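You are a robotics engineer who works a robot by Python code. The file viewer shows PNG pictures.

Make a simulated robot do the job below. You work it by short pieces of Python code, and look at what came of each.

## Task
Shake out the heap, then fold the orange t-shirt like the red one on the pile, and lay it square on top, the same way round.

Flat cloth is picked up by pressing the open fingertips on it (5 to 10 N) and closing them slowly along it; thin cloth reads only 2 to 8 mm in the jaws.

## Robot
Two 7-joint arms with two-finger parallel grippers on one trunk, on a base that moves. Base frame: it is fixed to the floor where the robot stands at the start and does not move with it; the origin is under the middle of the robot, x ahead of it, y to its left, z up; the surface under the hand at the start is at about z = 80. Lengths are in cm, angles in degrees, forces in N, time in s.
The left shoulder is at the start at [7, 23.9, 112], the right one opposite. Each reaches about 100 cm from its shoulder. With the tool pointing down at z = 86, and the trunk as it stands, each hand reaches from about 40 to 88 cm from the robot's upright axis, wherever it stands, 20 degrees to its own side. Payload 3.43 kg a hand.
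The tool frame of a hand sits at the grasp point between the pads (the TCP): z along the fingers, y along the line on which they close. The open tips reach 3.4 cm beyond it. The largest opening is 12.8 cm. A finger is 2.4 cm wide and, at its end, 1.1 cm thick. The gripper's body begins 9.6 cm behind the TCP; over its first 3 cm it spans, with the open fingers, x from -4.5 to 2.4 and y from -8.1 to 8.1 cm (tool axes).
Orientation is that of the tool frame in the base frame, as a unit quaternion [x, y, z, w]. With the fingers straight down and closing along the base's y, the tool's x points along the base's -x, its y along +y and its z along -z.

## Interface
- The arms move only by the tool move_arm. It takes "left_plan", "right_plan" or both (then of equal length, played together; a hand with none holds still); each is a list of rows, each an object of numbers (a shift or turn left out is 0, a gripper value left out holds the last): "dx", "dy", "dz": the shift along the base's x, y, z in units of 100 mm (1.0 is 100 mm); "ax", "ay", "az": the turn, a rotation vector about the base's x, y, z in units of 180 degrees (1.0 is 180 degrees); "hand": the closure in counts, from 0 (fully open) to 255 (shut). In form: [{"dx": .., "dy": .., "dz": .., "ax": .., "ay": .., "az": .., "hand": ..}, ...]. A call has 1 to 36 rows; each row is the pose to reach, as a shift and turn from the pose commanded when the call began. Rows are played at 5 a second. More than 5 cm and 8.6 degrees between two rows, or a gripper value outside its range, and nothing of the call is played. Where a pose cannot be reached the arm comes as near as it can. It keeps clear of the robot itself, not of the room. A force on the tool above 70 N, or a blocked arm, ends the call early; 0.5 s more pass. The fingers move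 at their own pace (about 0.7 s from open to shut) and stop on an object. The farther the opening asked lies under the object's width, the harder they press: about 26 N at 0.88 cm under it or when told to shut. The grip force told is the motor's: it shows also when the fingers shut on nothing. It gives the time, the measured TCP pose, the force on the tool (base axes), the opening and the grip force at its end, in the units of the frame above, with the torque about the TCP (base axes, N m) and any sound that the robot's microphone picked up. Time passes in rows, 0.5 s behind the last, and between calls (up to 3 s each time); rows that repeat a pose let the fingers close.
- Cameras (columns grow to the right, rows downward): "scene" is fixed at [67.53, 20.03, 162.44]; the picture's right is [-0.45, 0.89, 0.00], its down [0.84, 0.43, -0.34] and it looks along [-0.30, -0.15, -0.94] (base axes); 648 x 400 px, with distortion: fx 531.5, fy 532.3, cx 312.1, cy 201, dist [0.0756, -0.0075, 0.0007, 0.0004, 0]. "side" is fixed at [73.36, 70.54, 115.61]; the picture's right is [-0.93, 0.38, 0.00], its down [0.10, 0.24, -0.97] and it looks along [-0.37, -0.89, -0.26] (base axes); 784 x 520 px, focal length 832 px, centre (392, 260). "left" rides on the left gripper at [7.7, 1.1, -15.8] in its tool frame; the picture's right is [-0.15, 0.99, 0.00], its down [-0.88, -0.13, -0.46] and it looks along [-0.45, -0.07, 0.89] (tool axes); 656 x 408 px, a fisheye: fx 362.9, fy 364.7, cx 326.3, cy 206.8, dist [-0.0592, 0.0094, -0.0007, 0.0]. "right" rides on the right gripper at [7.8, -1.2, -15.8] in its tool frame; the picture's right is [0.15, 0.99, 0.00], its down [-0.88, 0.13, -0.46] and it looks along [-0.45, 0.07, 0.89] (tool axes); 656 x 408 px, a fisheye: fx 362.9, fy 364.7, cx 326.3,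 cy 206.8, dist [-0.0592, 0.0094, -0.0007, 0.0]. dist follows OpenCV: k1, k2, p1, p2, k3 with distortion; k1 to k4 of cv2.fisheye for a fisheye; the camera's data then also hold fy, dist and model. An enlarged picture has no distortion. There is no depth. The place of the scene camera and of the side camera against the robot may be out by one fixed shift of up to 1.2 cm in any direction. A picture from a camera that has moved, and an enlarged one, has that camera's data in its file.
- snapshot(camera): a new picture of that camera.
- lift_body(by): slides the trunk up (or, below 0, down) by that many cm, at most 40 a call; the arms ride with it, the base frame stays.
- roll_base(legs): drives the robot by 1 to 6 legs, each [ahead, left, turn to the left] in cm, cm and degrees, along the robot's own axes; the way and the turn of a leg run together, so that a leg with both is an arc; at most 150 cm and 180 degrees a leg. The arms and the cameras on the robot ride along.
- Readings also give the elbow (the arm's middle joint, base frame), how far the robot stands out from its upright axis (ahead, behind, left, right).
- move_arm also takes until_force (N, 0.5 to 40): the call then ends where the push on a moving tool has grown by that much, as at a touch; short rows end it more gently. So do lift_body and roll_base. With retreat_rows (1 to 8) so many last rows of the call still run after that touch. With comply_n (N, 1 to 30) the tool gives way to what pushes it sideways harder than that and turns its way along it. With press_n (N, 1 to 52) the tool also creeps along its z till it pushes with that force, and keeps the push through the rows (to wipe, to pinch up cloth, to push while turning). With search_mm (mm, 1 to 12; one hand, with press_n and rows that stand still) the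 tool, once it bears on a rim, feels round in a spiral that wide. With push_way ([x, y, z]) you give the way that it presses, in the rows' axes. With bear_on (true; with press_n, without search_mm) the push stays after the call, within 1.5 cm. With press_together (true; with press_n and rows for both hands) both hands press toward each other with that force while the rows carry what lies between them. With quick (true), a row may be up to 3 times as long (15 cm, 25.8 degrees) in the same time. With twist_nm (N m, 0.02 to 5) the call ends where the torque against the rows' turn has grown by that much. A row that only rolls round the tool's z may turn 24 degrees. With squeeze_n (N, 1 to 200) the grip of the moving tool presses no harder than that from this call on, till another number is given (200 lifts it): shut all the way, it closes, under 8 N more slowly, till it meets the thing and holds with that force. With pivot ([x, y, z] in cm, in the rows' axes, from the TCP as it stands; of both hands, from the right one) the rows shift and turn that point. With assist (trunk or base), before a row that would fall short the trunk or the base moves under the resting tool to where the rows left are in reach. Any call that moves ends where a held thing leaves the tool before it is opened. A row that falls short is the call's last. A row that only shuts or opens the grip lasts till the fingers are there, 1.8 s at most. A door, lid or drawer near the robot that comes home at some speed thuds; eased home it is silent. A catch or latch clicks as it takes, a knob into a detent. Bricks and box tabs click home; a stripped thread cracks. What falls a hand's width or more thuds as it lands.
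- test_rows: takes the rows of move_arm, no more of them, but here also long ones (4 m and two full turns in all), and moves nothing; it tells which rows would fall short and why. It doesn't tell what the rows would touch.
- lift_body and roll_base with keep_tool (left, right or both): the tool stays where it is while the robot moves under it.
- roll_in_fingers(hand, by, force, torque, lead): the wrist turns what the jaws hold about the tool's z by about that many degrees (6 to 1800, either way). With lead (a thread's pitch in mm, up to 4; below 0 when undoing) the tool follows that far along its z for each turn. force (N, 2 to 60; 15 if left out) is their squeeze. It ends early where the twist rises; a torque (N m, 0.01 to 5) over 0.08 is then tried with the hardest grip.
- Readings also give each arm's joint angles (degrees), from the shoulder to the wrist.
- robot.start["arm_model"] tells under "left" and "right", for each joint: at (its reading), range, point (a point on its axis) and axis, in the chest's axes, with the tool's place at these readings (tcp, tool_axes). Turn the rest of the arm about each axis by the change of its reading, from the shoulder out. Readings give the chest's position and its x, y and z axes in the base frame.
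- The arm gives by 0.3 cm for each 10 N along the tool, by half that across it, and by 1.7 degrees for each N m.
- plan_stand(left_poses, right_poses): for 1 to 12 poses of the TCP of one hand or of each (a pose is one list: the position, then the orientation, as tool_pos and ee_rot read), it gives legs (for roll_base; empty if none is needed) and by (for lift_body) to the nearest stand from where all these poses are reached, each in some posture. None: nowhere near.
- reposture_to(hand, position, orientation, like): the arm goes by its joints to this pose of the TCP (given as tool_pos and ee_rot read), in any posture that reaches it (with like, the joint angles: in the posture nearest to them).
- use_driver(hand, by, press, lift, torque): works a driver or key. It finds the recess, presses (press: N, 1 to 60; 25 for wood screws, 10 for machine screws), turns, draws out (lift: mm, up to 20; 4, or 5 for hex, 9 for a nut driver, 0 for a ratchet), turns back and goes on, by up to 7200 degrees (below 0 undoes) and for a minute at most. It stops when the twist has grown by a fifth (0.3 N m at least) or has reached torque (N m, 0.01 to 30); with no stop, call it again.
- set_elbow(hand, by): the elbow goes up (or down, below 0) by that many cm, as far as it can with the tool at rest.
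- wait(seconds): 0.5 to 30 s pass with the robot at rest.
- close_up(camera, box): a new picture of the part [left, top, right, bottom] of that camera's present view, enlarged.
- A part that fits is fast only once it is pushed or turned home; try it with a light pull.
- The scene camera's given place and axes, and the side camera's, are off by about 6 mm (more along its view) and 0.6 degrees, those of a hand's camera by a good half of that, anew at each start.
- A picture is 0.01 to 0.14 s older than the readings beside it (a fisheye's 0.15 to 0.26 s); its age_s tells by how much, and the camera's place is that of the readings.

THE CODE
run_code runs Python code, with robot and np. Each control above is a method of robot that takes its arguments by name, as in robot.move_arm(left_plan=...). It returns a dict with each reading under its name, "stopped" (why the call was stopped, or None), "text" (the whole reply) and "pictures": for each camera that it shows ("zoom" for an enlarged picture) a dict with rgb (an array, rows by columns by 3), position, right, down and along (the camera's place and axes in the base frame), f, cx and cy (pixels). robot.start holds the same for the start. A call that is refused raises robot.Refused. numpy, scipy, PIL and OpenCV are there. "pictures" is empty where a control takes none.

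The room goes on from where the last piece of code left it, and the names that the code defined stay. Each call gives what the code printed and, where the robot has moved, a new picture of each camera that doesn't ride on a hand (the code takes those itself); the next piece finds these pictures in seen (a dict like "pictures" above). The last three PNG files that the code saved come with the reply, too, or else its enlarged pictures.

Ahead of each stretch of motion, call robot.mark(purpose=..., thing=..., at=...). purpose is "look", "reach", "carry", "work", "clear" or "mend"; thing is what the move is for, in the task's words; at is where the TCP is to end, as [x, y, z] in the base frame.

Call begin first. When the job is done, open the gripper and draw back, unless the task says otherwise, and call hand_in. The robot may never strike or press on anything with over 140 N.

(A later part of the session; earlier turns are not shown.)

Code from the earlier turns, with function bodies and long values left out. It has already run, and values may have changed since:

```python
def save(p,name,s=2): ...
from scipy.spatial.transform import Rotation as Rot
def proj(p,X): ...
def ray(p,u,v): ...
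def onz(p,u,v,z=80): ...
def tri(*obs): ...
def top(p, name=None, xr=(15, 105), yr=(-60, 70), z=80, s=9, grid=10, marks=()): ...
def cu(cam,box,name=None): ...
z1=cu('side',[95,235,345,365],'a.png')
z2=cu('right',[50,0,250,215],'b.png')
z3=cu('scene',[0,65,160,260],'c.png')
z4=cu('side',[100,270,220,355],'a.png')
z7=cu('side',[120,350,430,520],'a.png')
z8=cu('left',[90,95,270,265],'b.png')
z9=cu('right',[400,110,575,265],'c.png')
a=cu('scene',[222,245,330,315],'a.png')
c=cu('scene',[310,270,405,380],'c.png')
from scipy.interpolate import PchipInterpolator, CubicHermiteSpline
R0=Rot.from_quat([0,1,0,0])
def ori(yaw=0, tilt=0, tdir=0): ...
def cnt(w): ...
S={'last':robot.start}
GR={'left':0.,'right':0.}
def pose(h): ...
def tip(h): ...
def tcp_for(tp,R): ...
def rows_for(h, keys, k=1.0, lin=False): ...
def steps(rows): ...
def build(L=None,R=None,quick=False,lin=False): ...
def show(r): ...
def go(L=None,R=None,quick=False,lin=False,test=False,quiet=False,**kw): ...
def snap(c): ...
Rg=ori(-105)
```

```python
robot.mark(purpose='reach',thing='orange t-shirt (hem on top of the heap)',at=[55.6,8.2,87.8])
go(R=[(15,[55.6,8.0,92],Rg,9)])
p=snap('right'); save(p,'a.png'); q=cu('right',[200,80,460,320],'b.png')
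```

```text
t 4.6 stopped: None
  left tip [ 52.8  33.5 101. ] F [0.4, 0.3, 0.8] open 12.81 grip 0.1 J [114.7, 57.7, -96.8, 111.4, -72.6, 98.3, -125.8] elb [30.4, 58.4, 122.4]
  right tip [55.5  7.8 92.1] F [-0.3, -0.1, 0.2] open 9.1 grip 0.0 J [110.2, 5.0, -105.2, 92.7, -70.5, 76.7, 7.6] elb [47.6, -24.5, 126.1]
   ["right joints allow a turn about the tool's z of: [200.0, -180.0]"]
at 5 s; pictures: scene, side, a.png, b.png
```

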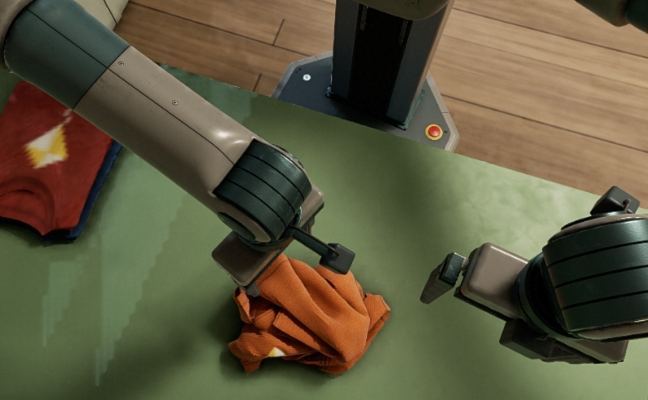

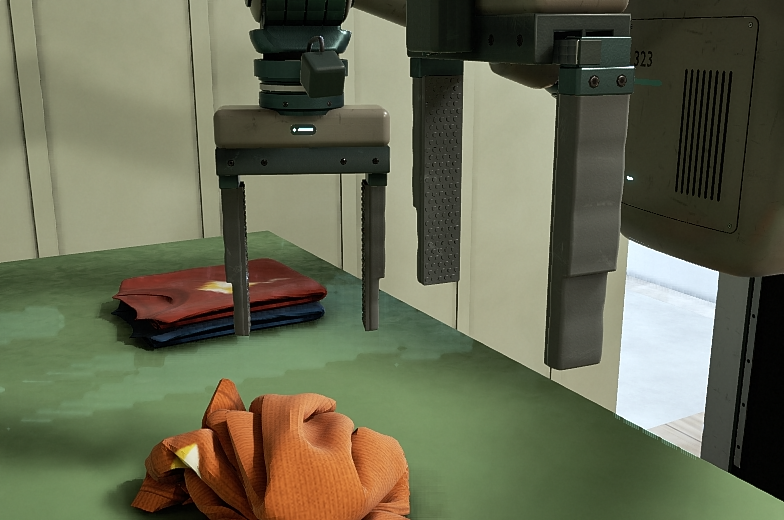

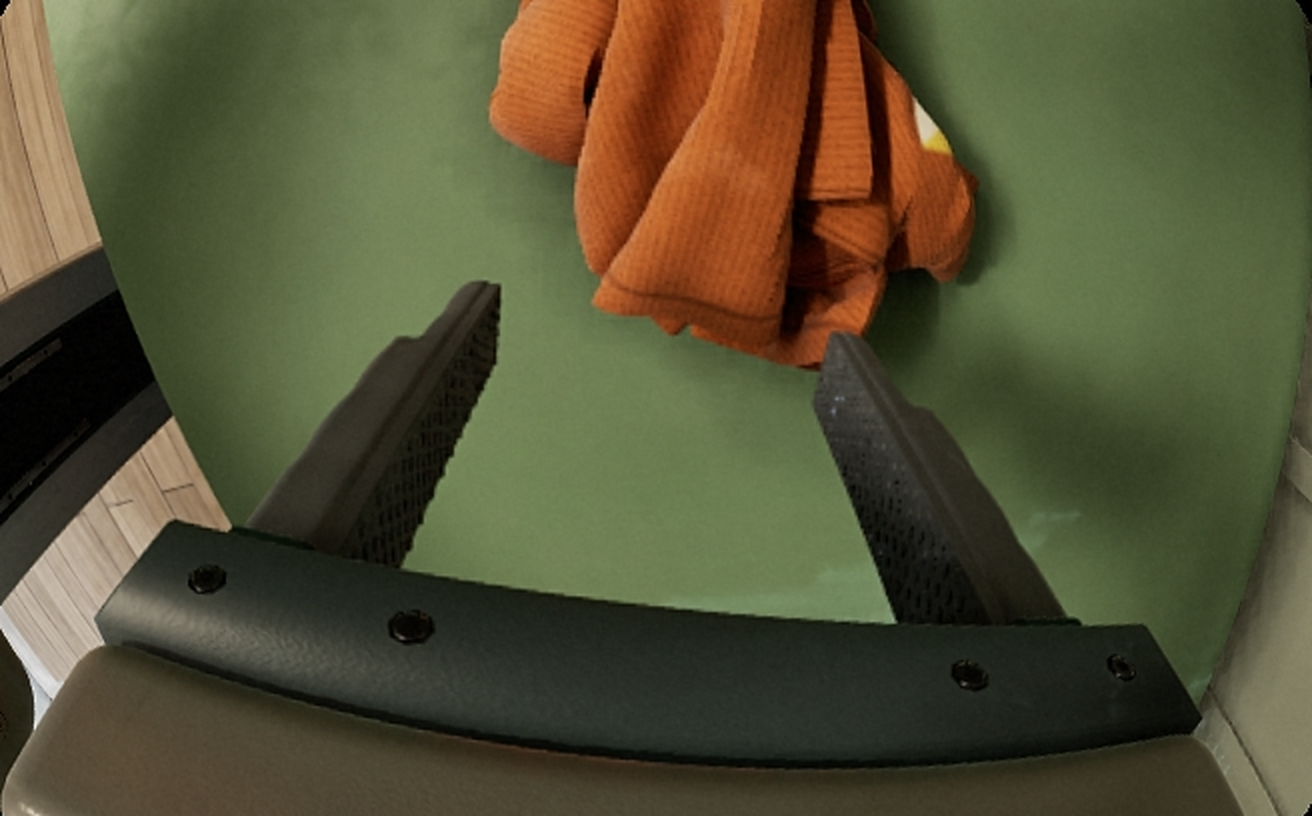

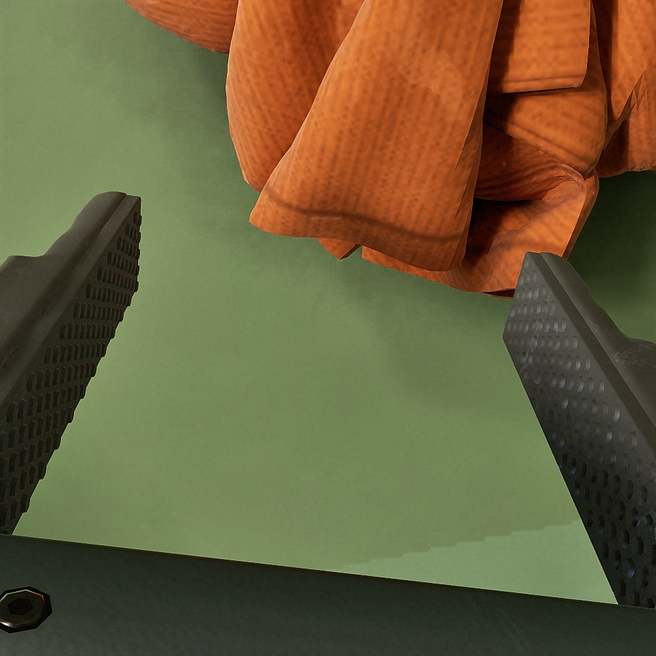

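```python
print(tri((q,250,222),(z9,220,220),(z8,120,283)),tri((q,462,268),(z8,113,440)))
go(R=[(7,[55.8,8.4,84.6],Rg,8.4)],until_force=8)
go(R=[(4,None,None,0),(5,None,None,0)])
q=cu('right',[200,80,460,320],'b.png')
```

```text
(array([53.03,  7.42, 85.15]), [0.36, 0.5, 0.23]) (array([59.81,  4.56, 85.33]), [0.44, 0.44])
t 8.1 stopped: None
  left tip [ 52.8  33.5 101. ] F [0.4, 0.2, 0.5] open 12.81 grip 0.1 J [114.7, 57.7, -96.8, 111.4, -72.6, 98.3, -125.8] elb [30.4, 58.4, 122.4]
  right tip [55.8  8.4 84.6] F [0.3, -0.3, 0.2] open 8.5 grip 0.1 J [103.9, 3.7, -108.7, 92.1, -75.9, 72.0, 8.8] elb [48.9, -23.6, 121.4]
   ["right joints allow a turn about the tool's z of: [190.0, -180.0]"]
t 10.9 stopped: None
  left tip [ 52.8  33.6 101. ] F [0.2, 0.1, 0.7] open 12.81 grip 0.1 J [114.7, 57.7, -96.8, 111.4, -72.6, 98.3, -125.8] elb [30.4, 58.4, 122.4]
  right tip [55.7  8.4 84.6] F [0.1, -0.3, -0.3] open 0.7 grip 15.9 J [103.9, 3.6, -108.7, 92.0, -75.8, 72.2, 8.8] elb [49.0, -23.5, 121.3]
   ["right joints allow a turn about the tool's z of: [190.0, -180.0]"]
at 11 s; pictures: scene, side, b.png
```

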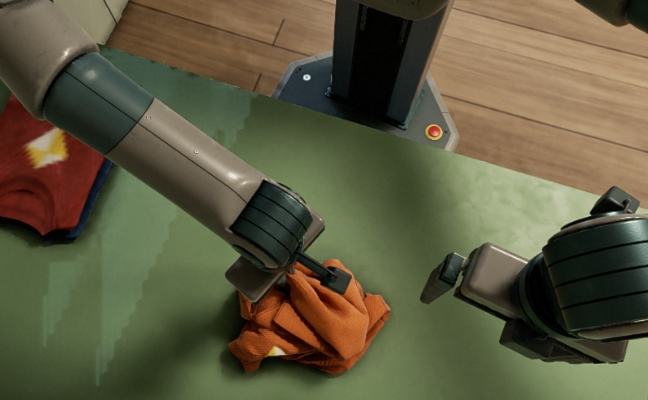

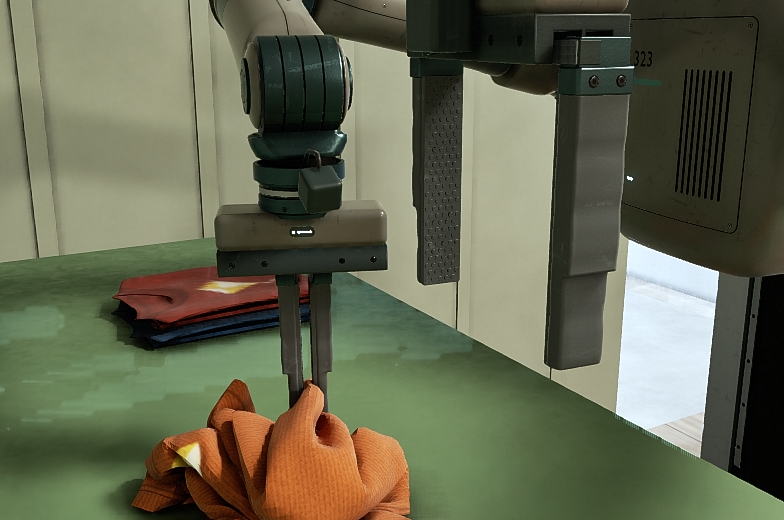

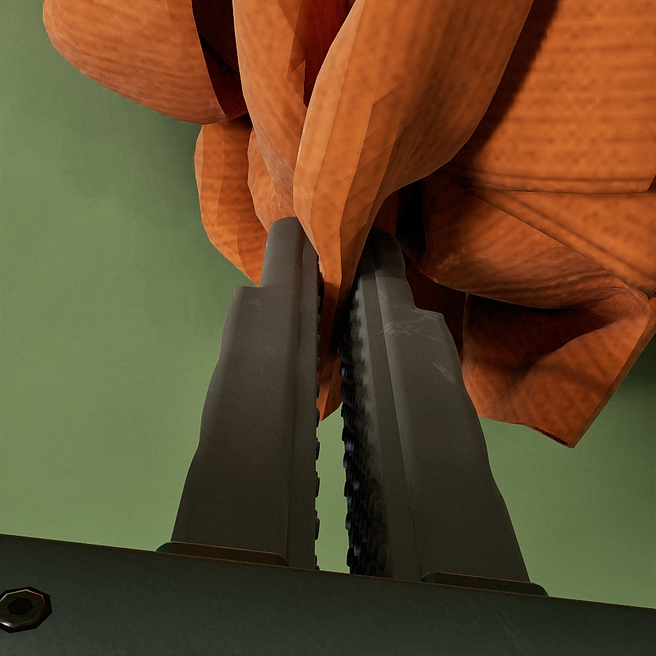

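```python
robot.mark(purpose='work',thing='orange t-shirt (lift the heap and let it fall open)',at=[52,2,142])
go(R=[(6,[55.5,9,102],None,None),(19,[52,4,140],ori(-105,50,75),None)])
save(snap('left'),'a.png')
```

```text
t 15.3 stopped: None
  left tip [ 52.8  33.5 101. ] F [0.5, 0.2, 0.1] open 12.81 grip 0.0 J [114.7, 57.8, -96.8, 111.2, -72.6, 98.3, -126.0] elb [30.4, 58.5, 122.3]
  right tip [ 52.1   4.  140. ] F [2.0, 0.9, -1.3] open 0.7 grip 16.5 J [129.4, 28.7, -73.5, 86.7, -51.9, 72.6, 0.4] elb [36.6, -41.8, 137.5]
   ["right joints allow a turn about the tool's z of: [220.0, -180.0]"]
at 15 s; pictures: scene, side, a.png
```

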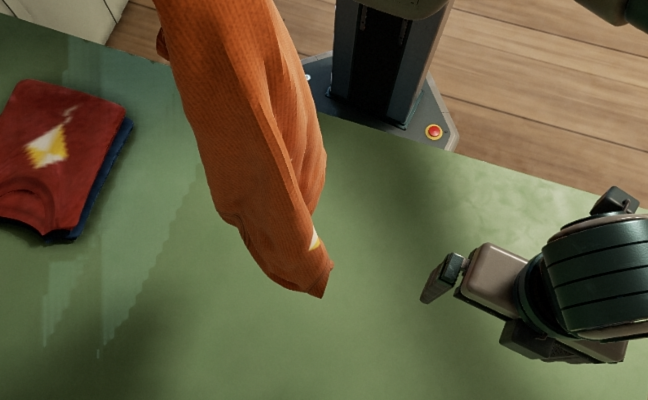

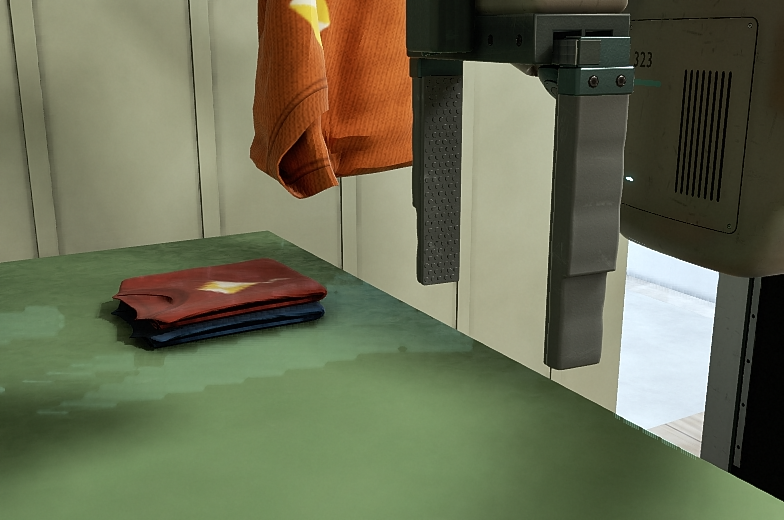

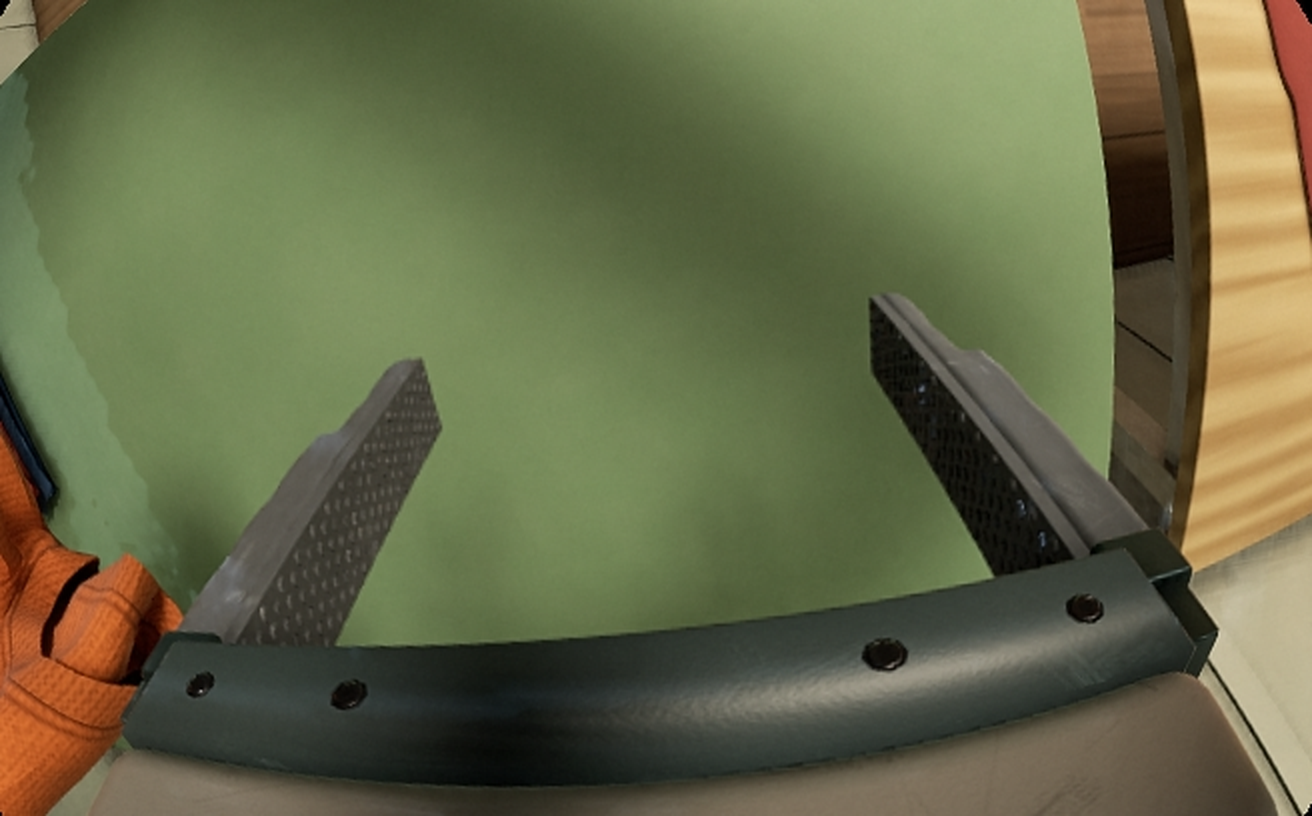

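```python
pr=snap('right');save(pr,'a.png'); pl_=snap('left'); s1=cu('side',[200,0,450,220],'b.png'); s2=cu('scene',[100,0,400,310],'c.png')
```

```text
at 17 s; pictures: a.png, b.png, c.png
```

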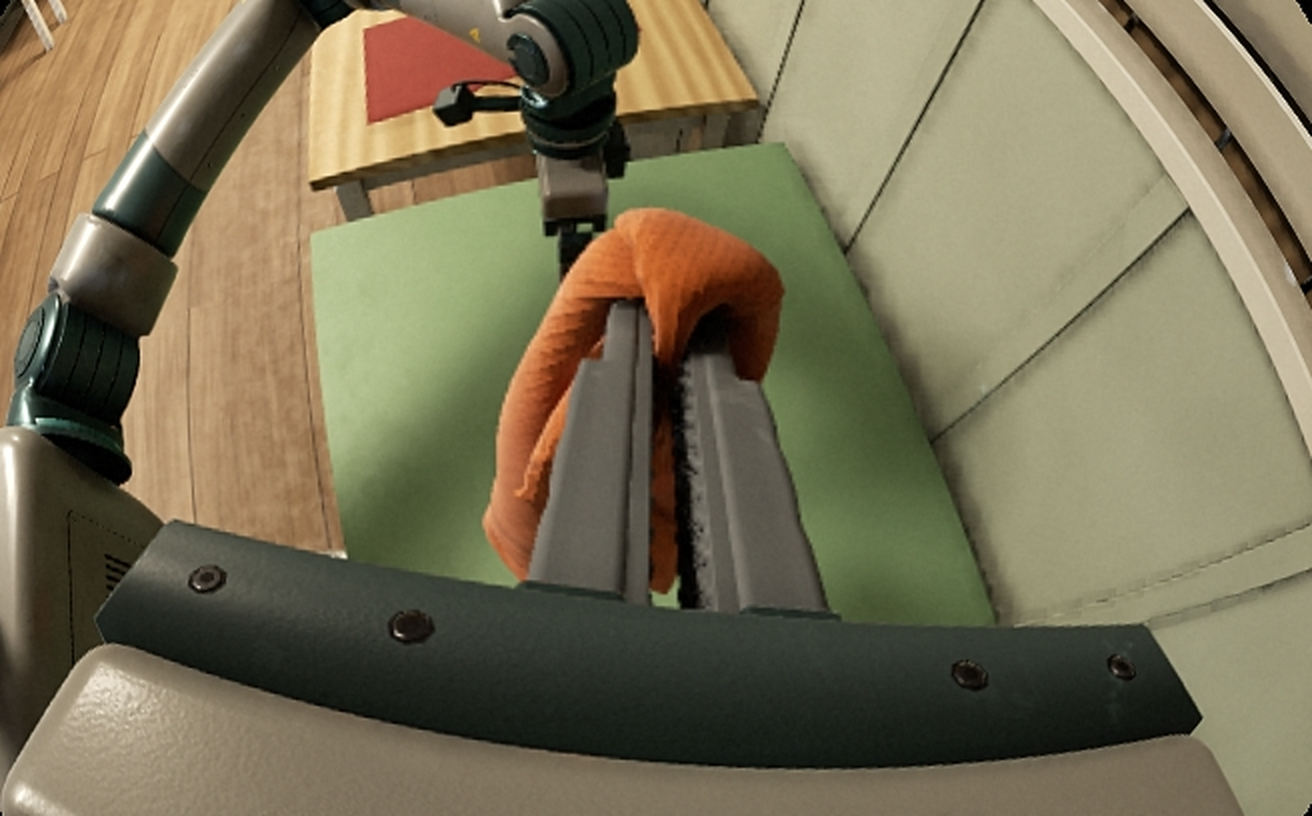

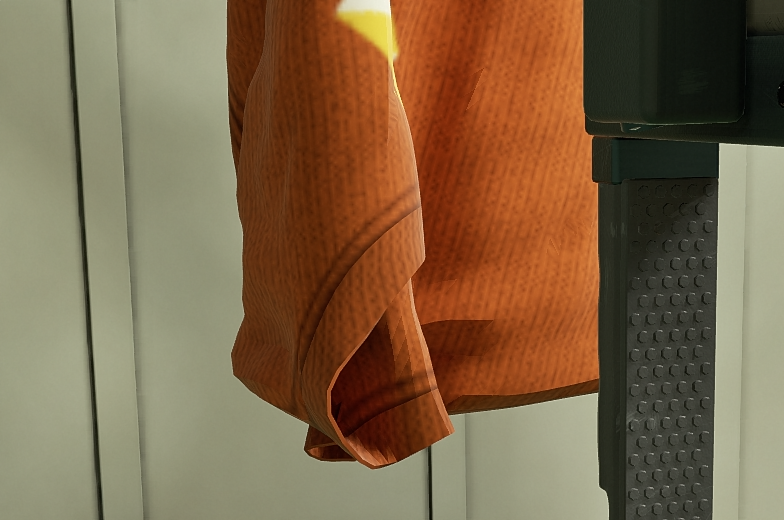

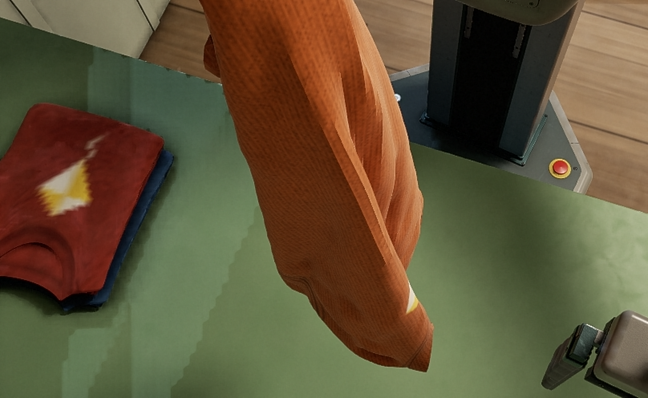

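```python
print('collar',tri((s1,452,432),(s2,428,372)))
print('far shoulder',tri((s1,233,365),(s2,285,283)))
l1=cu('left',[0,200,130,408],'a.png'); r1=cu('right',[220,90,420,310],'b.png'); s3=cu('scene',[120,0,260,100],'c.png')
```

```text
collar (array([ 56.08,  17.52, 106.05]), [1.27, 1.27])
far shoulder (array([ 56.87,   2.81, 106.52]), [0.77, 0.77])
at 17 s; pictures: a.png, b.png, c.png
```

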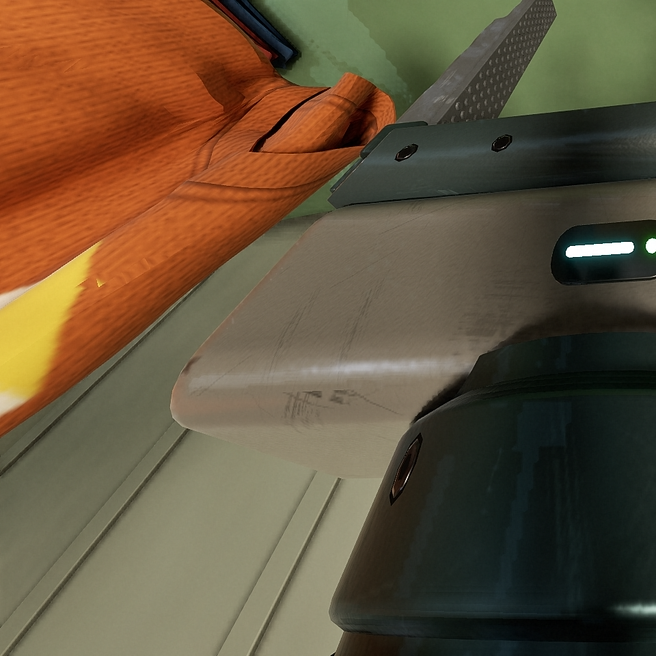

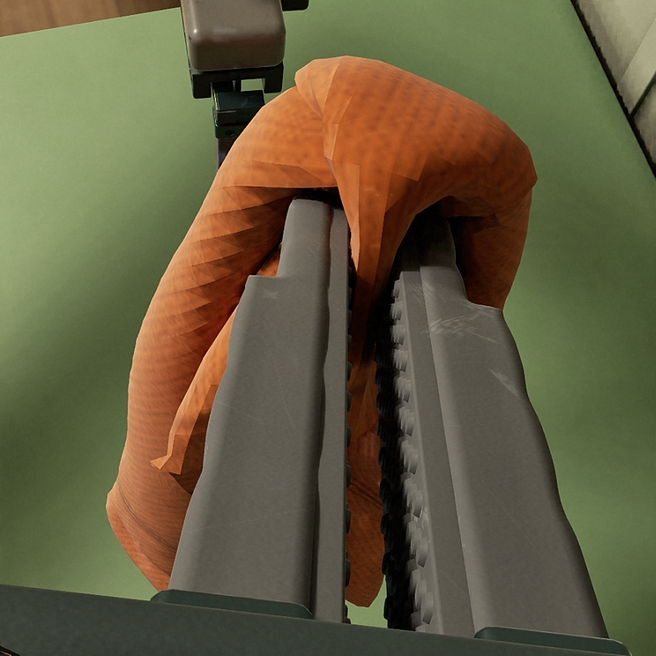

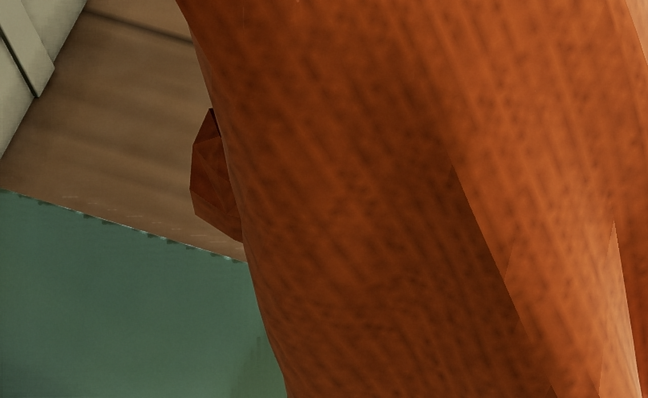

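```python
K=[(8,[57,8,119],ori(-128,40,50),None),(14,[47,2,101],ori(-130,30,45),None),(21,[33,-7,86],ori(-130,10,45),None)]
go(R=K,test=True)
```

```text
21 rows: right hand would fall short: row 17, 18, 19, 20, 21 (row 17: joint 4 at its end (1 is at the shoulder); short by 0.8 cm and 0.0 degrees; the last pose is in reach with the trunk moved by -20.0 cm; with assist the robot looks for a place from which the rows are in reach)
at 17 s; pictures: scene, side
```

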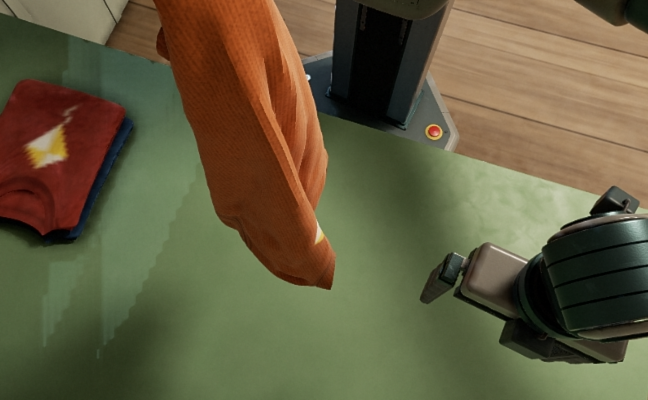

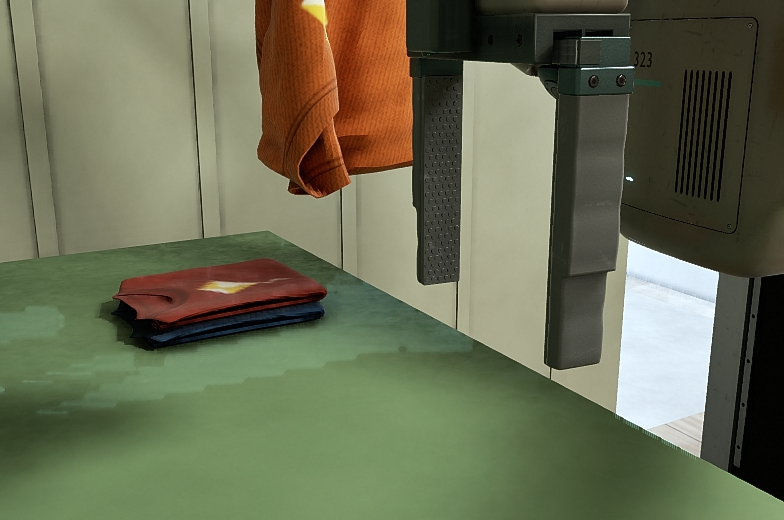

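```python
for e,t in [([35,-6,86],0),([34,-6,86],-12),([33,-7,86],-20)]:
    K=[(8,[57,8,119],ori(-128,35,50),None),(14,[47,2,101],ori(-130,10,45),None),(21,e,ori(-130,t,35),None)]
    go(R=K,test=True)
```

```text
21 rows: every row is in reach
21 rows: every row is in reach
21 rows: every row is in reach
at 17 s; pictures: scene, side
```

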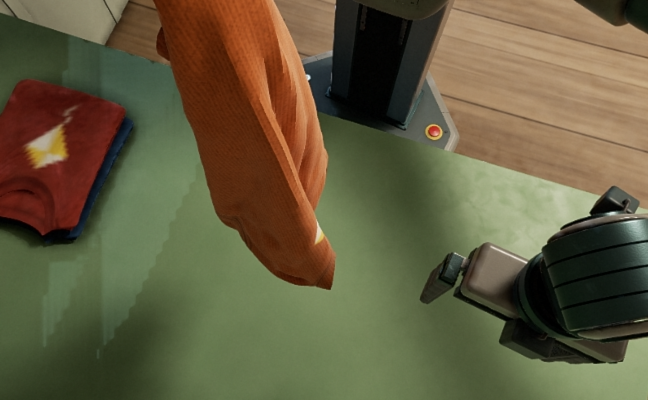

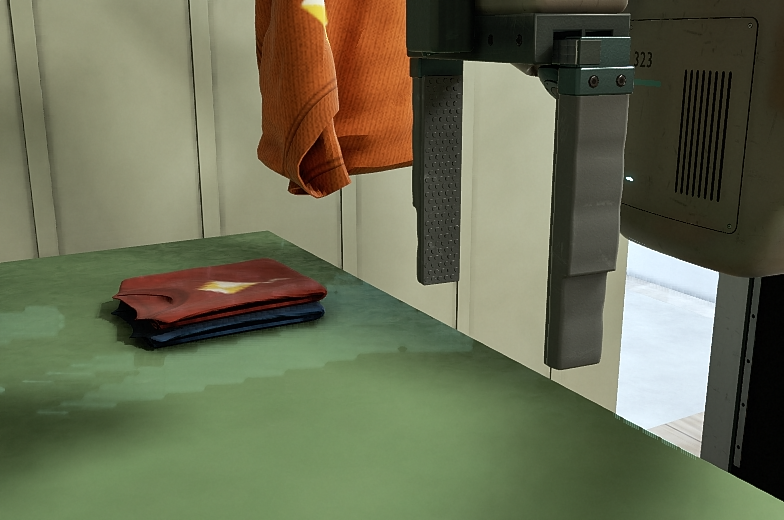

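```python
robot.mark(purpose='work',thing='orange t-shirt (lay it out, shoulders free)',at=[35,-6,89.4])
K=[(8,[57,8,119],ori(-128,35,50),None),(14,[47,2,101],ori(-130,10,45),None),(21,[35,-6,86],ori(-130,0,35),None)]
go(R=K)
top(snap('scene'),'a.png',xr=(20,85),yr=(-30,50),s=12)
```

```text
t 22.3 stopped: None
  left tip [ 52.8  33.6 101. ] F [0.3, 0.4, -0.1] open 12.81 grip 0.1 J [114.7, 57.7, -96.8, 111.2, -72.6, 98.3, -126.0] elb [30.4, 58.4, 122.4]
  right tip [35.  -6.  86.1] F [0.5, 0.5, 0.2] open 0.7 grip 16.0 J [117.2, 17.2, -115.3, 141.1, -85.5, 59.7, 66.8] elb [44.8, -33.8, 129.9]
   ["right joints allow a turn about the tool's z of: [130.0, -240.0]"]
at 22 s; pictures: scene, side, a.png
```

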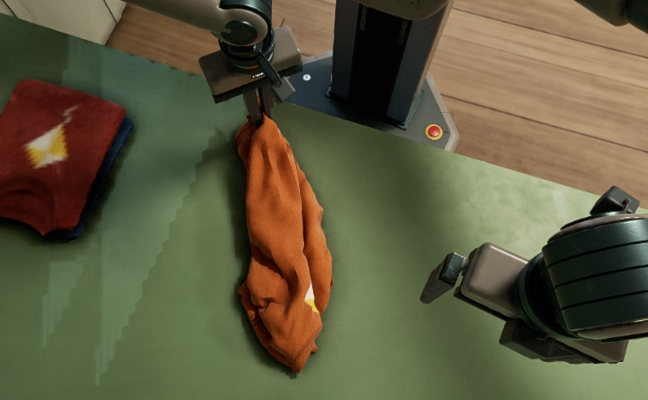

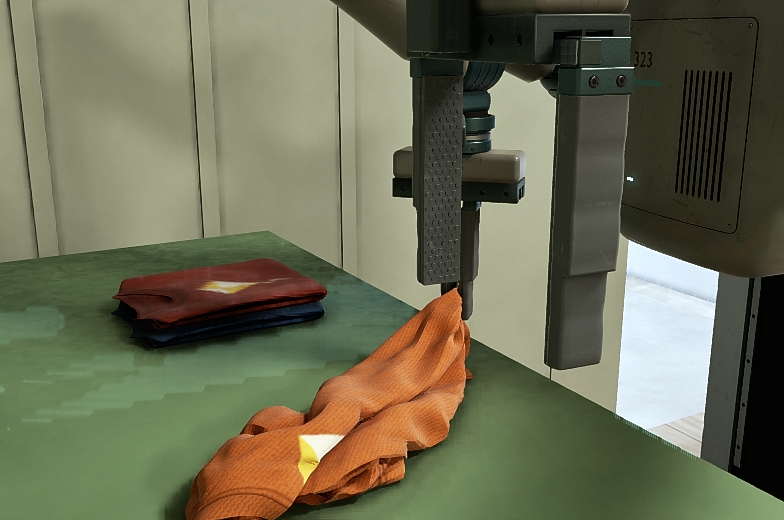

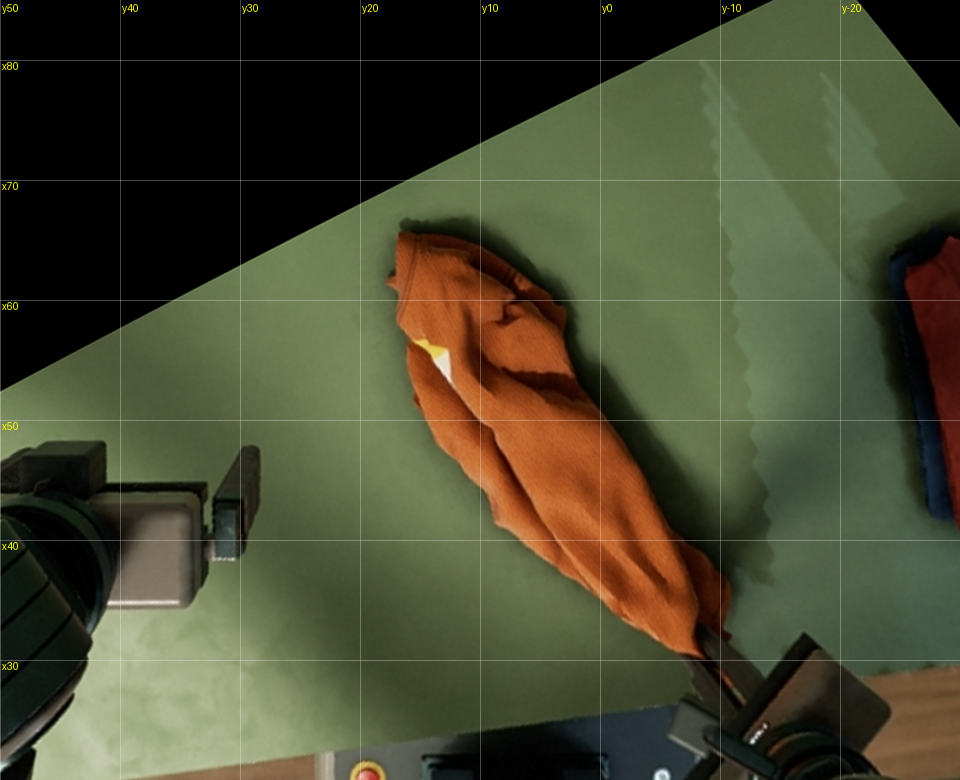

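```python
a=cu('scene',[215,250,365,385],'a.png'); b=cu('side',[170,370,450,520],'b.png'); c=cu('left',[90,90,270,290],'c.png')
```

```text
at 22 s; pictures: a.png, b.png, c.png
```

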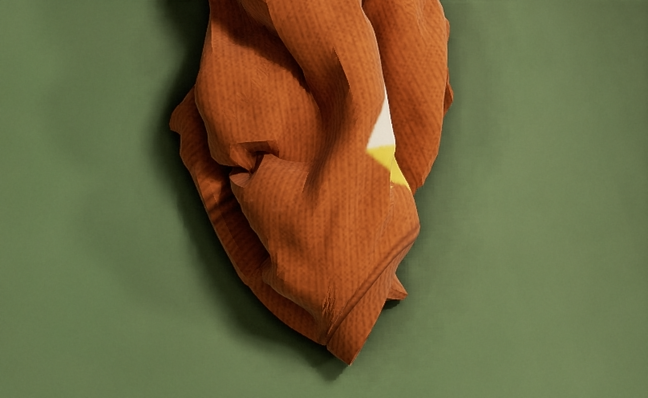

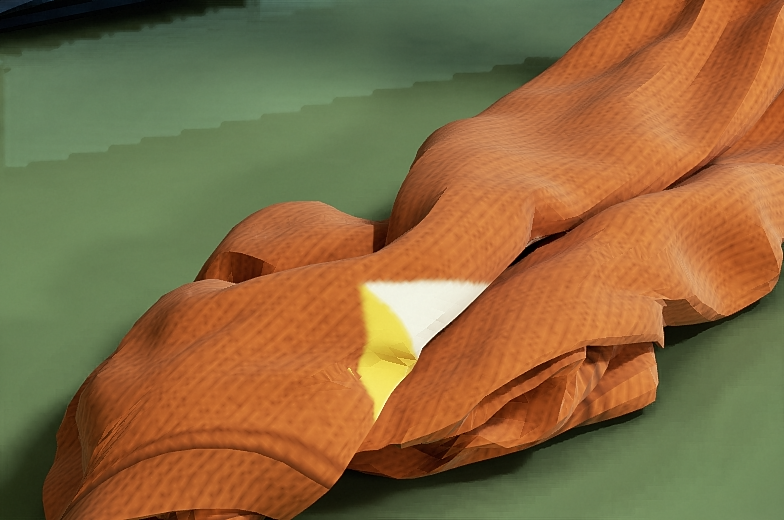

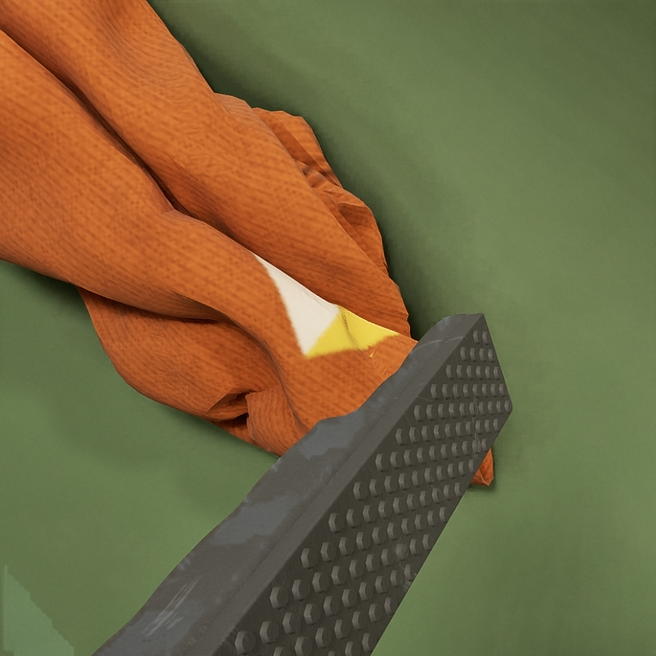

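```python
b2=cu('side',[290,430,420,515],'a.png'); c2=cu('left',[140,110,225,200],'b.png'); a2=cu('scene',[285,190,350,350],'c.png')
```

```text
at 22 s; pictures: a.png, b.png, c.png
```

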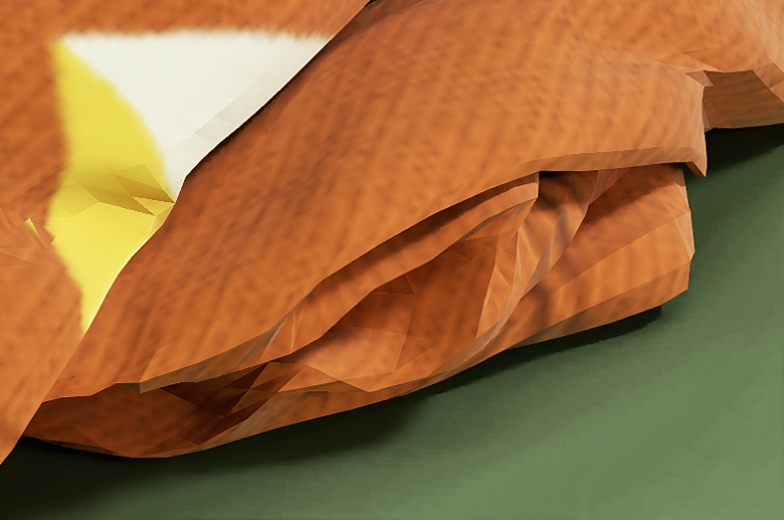

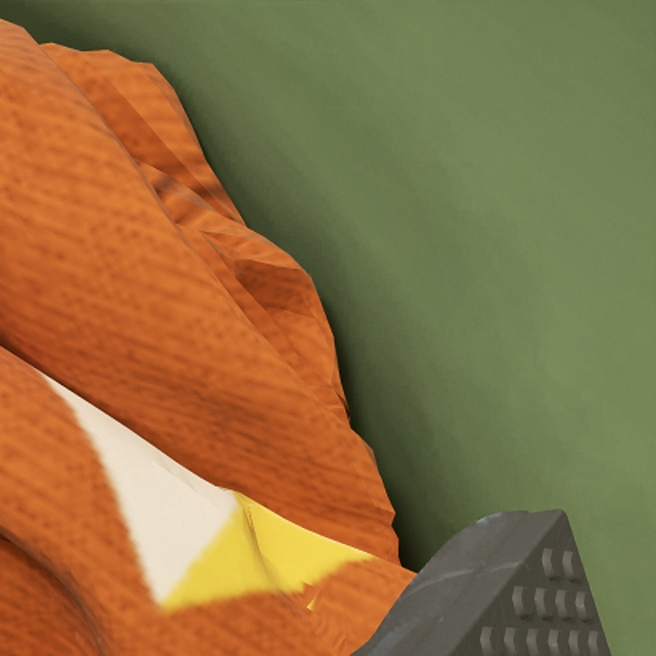

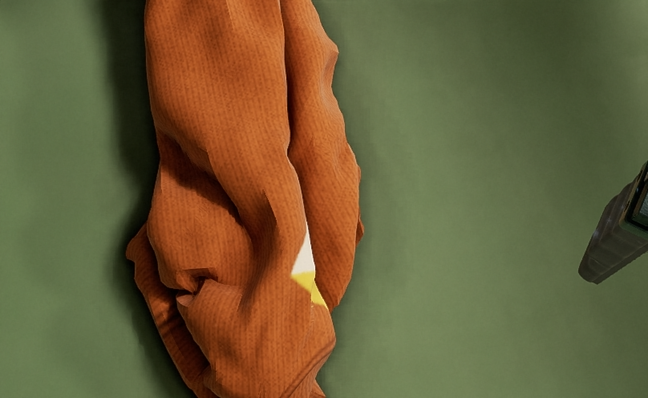

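```python
print('R armhole edge',tri((b2,505,350),(c2,245,226)),onz(b2,505,350,80.3),onz(c2,245,226,80.3))
print('R sleeve corner',tri((b2,692,255),(c2,152,65)))
print('upper edge kink',tri((b2,540,170),(c2,205,235)), 'upper corner',tri((b2,705,170),(c2,42,45)))
print('shoulder pts',[onz(b2,u,v,80.3).round(1) for u,v in[(30,438),(160,457),(400,392),(660,305)]])
print('collar R tip',tri((a,405,295),(c,492,485)), 'collar L tip',onz(a,348,365,81))
print('L armhole',onz(a,208,213,80.5),onz(a,208,213,82),'sleeve',onz(a,172,125,80.5))
mk=[]
top(snap('left'),'a.png',xr=(40,72),yr=(-5,27),s=25,grid=5,z=80.5);top(a,'b.png',xr=(40,72),yr=(-5,27),s=25,grid=5,z=80.5);top(b,'c.png',xr=(40,72),yr=(-5,27),s=25,grid=5,z=80.5)
```

```text
R armhole edge (array([52.51, 14.9 , 81.34]), [0.34, 0.34]) [51.70947024 13.63023754 80.3       ] [52.98399931 14.09854086 80.3       ]
R sleeve corner (array([49.54, 14.47, 81.81]), [0.22, 0.22])
upper edge kink (array([52.12, 15.52, 84.12]), [0.21, 0.21]) upper corner (array([48.82, 13.04, 82.27]), [0.31, 0.31])
shoulder pts [array([58.3, 13.3, 80.3]), array([56.8, 14.4, 80.3]), array([53.4, 14.1, 80.3]), array([49.3, 13.3, 80.3])]
collar R tip (array([62.85, 19.08, 88.81]), [1.21, 1.21]) collar L tip [65.8132871  16.87551709 81.        ]
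L armhole [62.49909218  7.13420382 80.5       ] [62.59118837  7.37027527 82.        ] sleeve [59.43258746  3.29262644 80.5       ]
at 22 s; pictures: a.png, b.png, c.png
```

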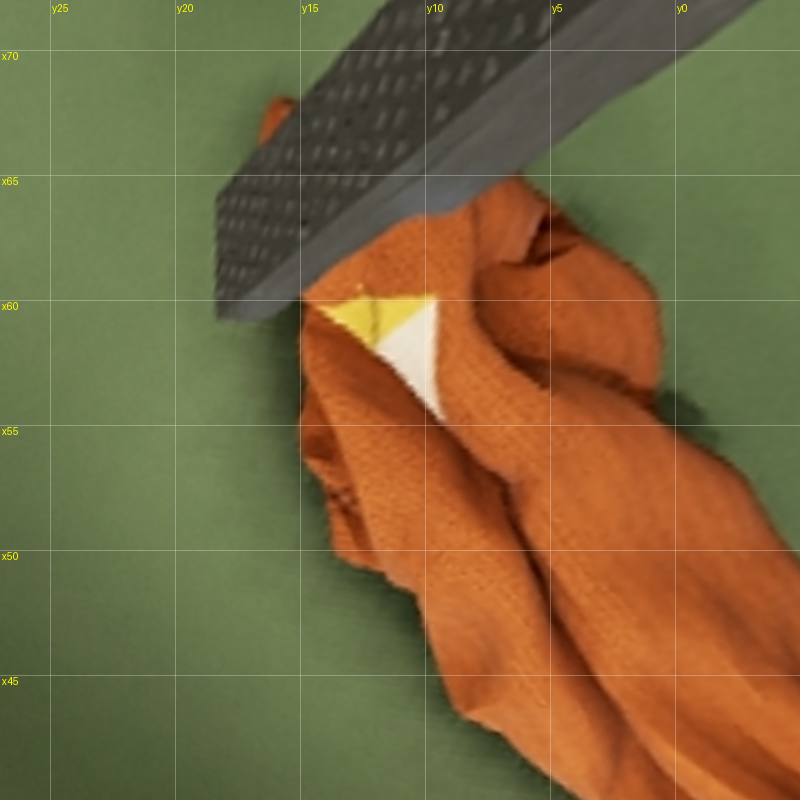

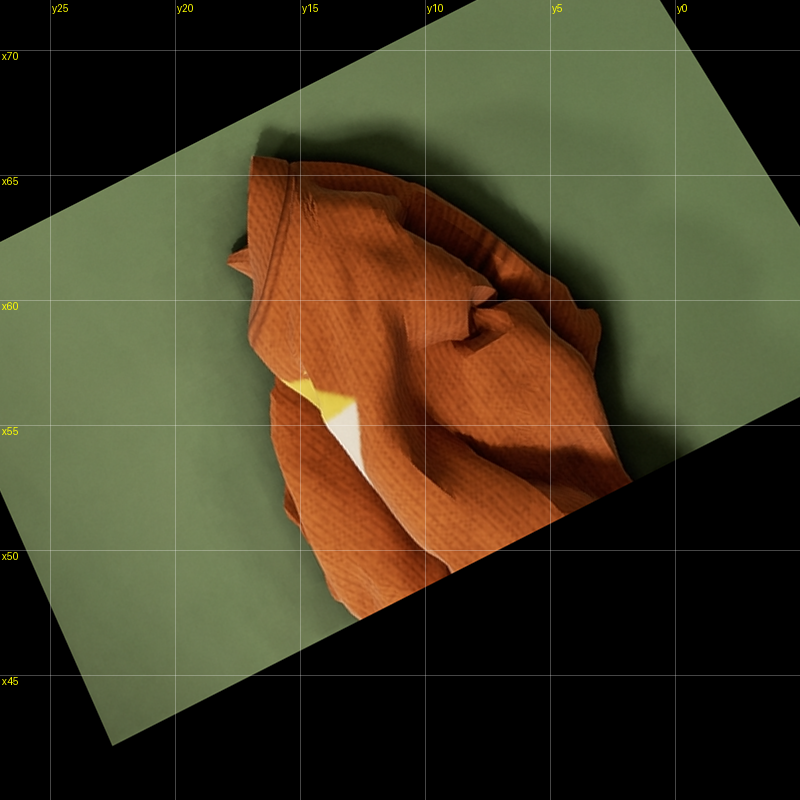

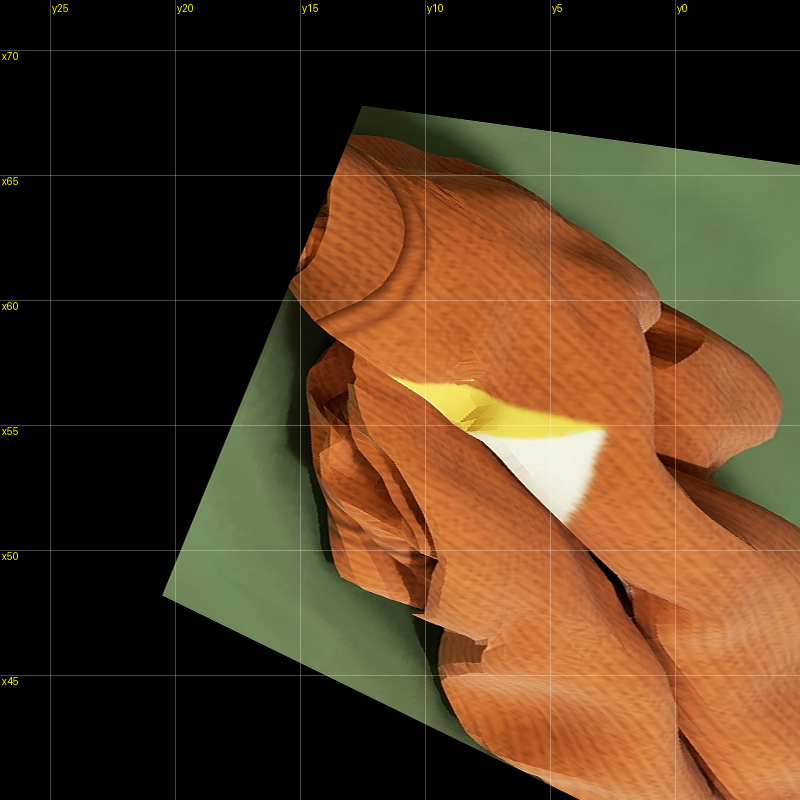

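```python
robot.mark(purpose='reach',thing='orange t-shirt (first shoulder)',at=[62.8,7,84])
go(R=[(2,[35,-6,86],None,4),(6,[37,-7,96],None,5),(16,[64,6,90],ori(-127),5)])
p=snap('right'); save(p,'a.png'); q=cu('right',[220,0,440,220],'b.png')
```

```text
t 31.2 stopped: None
  left tip [ 52.8  33.5 101. ] F [0.2, 0.4, -0.2] open 12.81 grip 0.0 J [114.8, 57.7, -96.8, 111.4, -72.6, 98.3, -125.8] elb [30.4, 58.4, 122.4]
  right tip [63.9  6.  89.9] F [0.0, 0.5, 0.0] open 5.0 grip 0.0 J [108.0, 3.5, -110.6, 77.2, -67.6, 76.0, 14.7] elb [48.2, -23.5, 124.2]
   ["right joints allow a turn about the tool's z of: [180.0, -190.0]"]
at 31 s; pictures: scene, side, a.png, b.png
```

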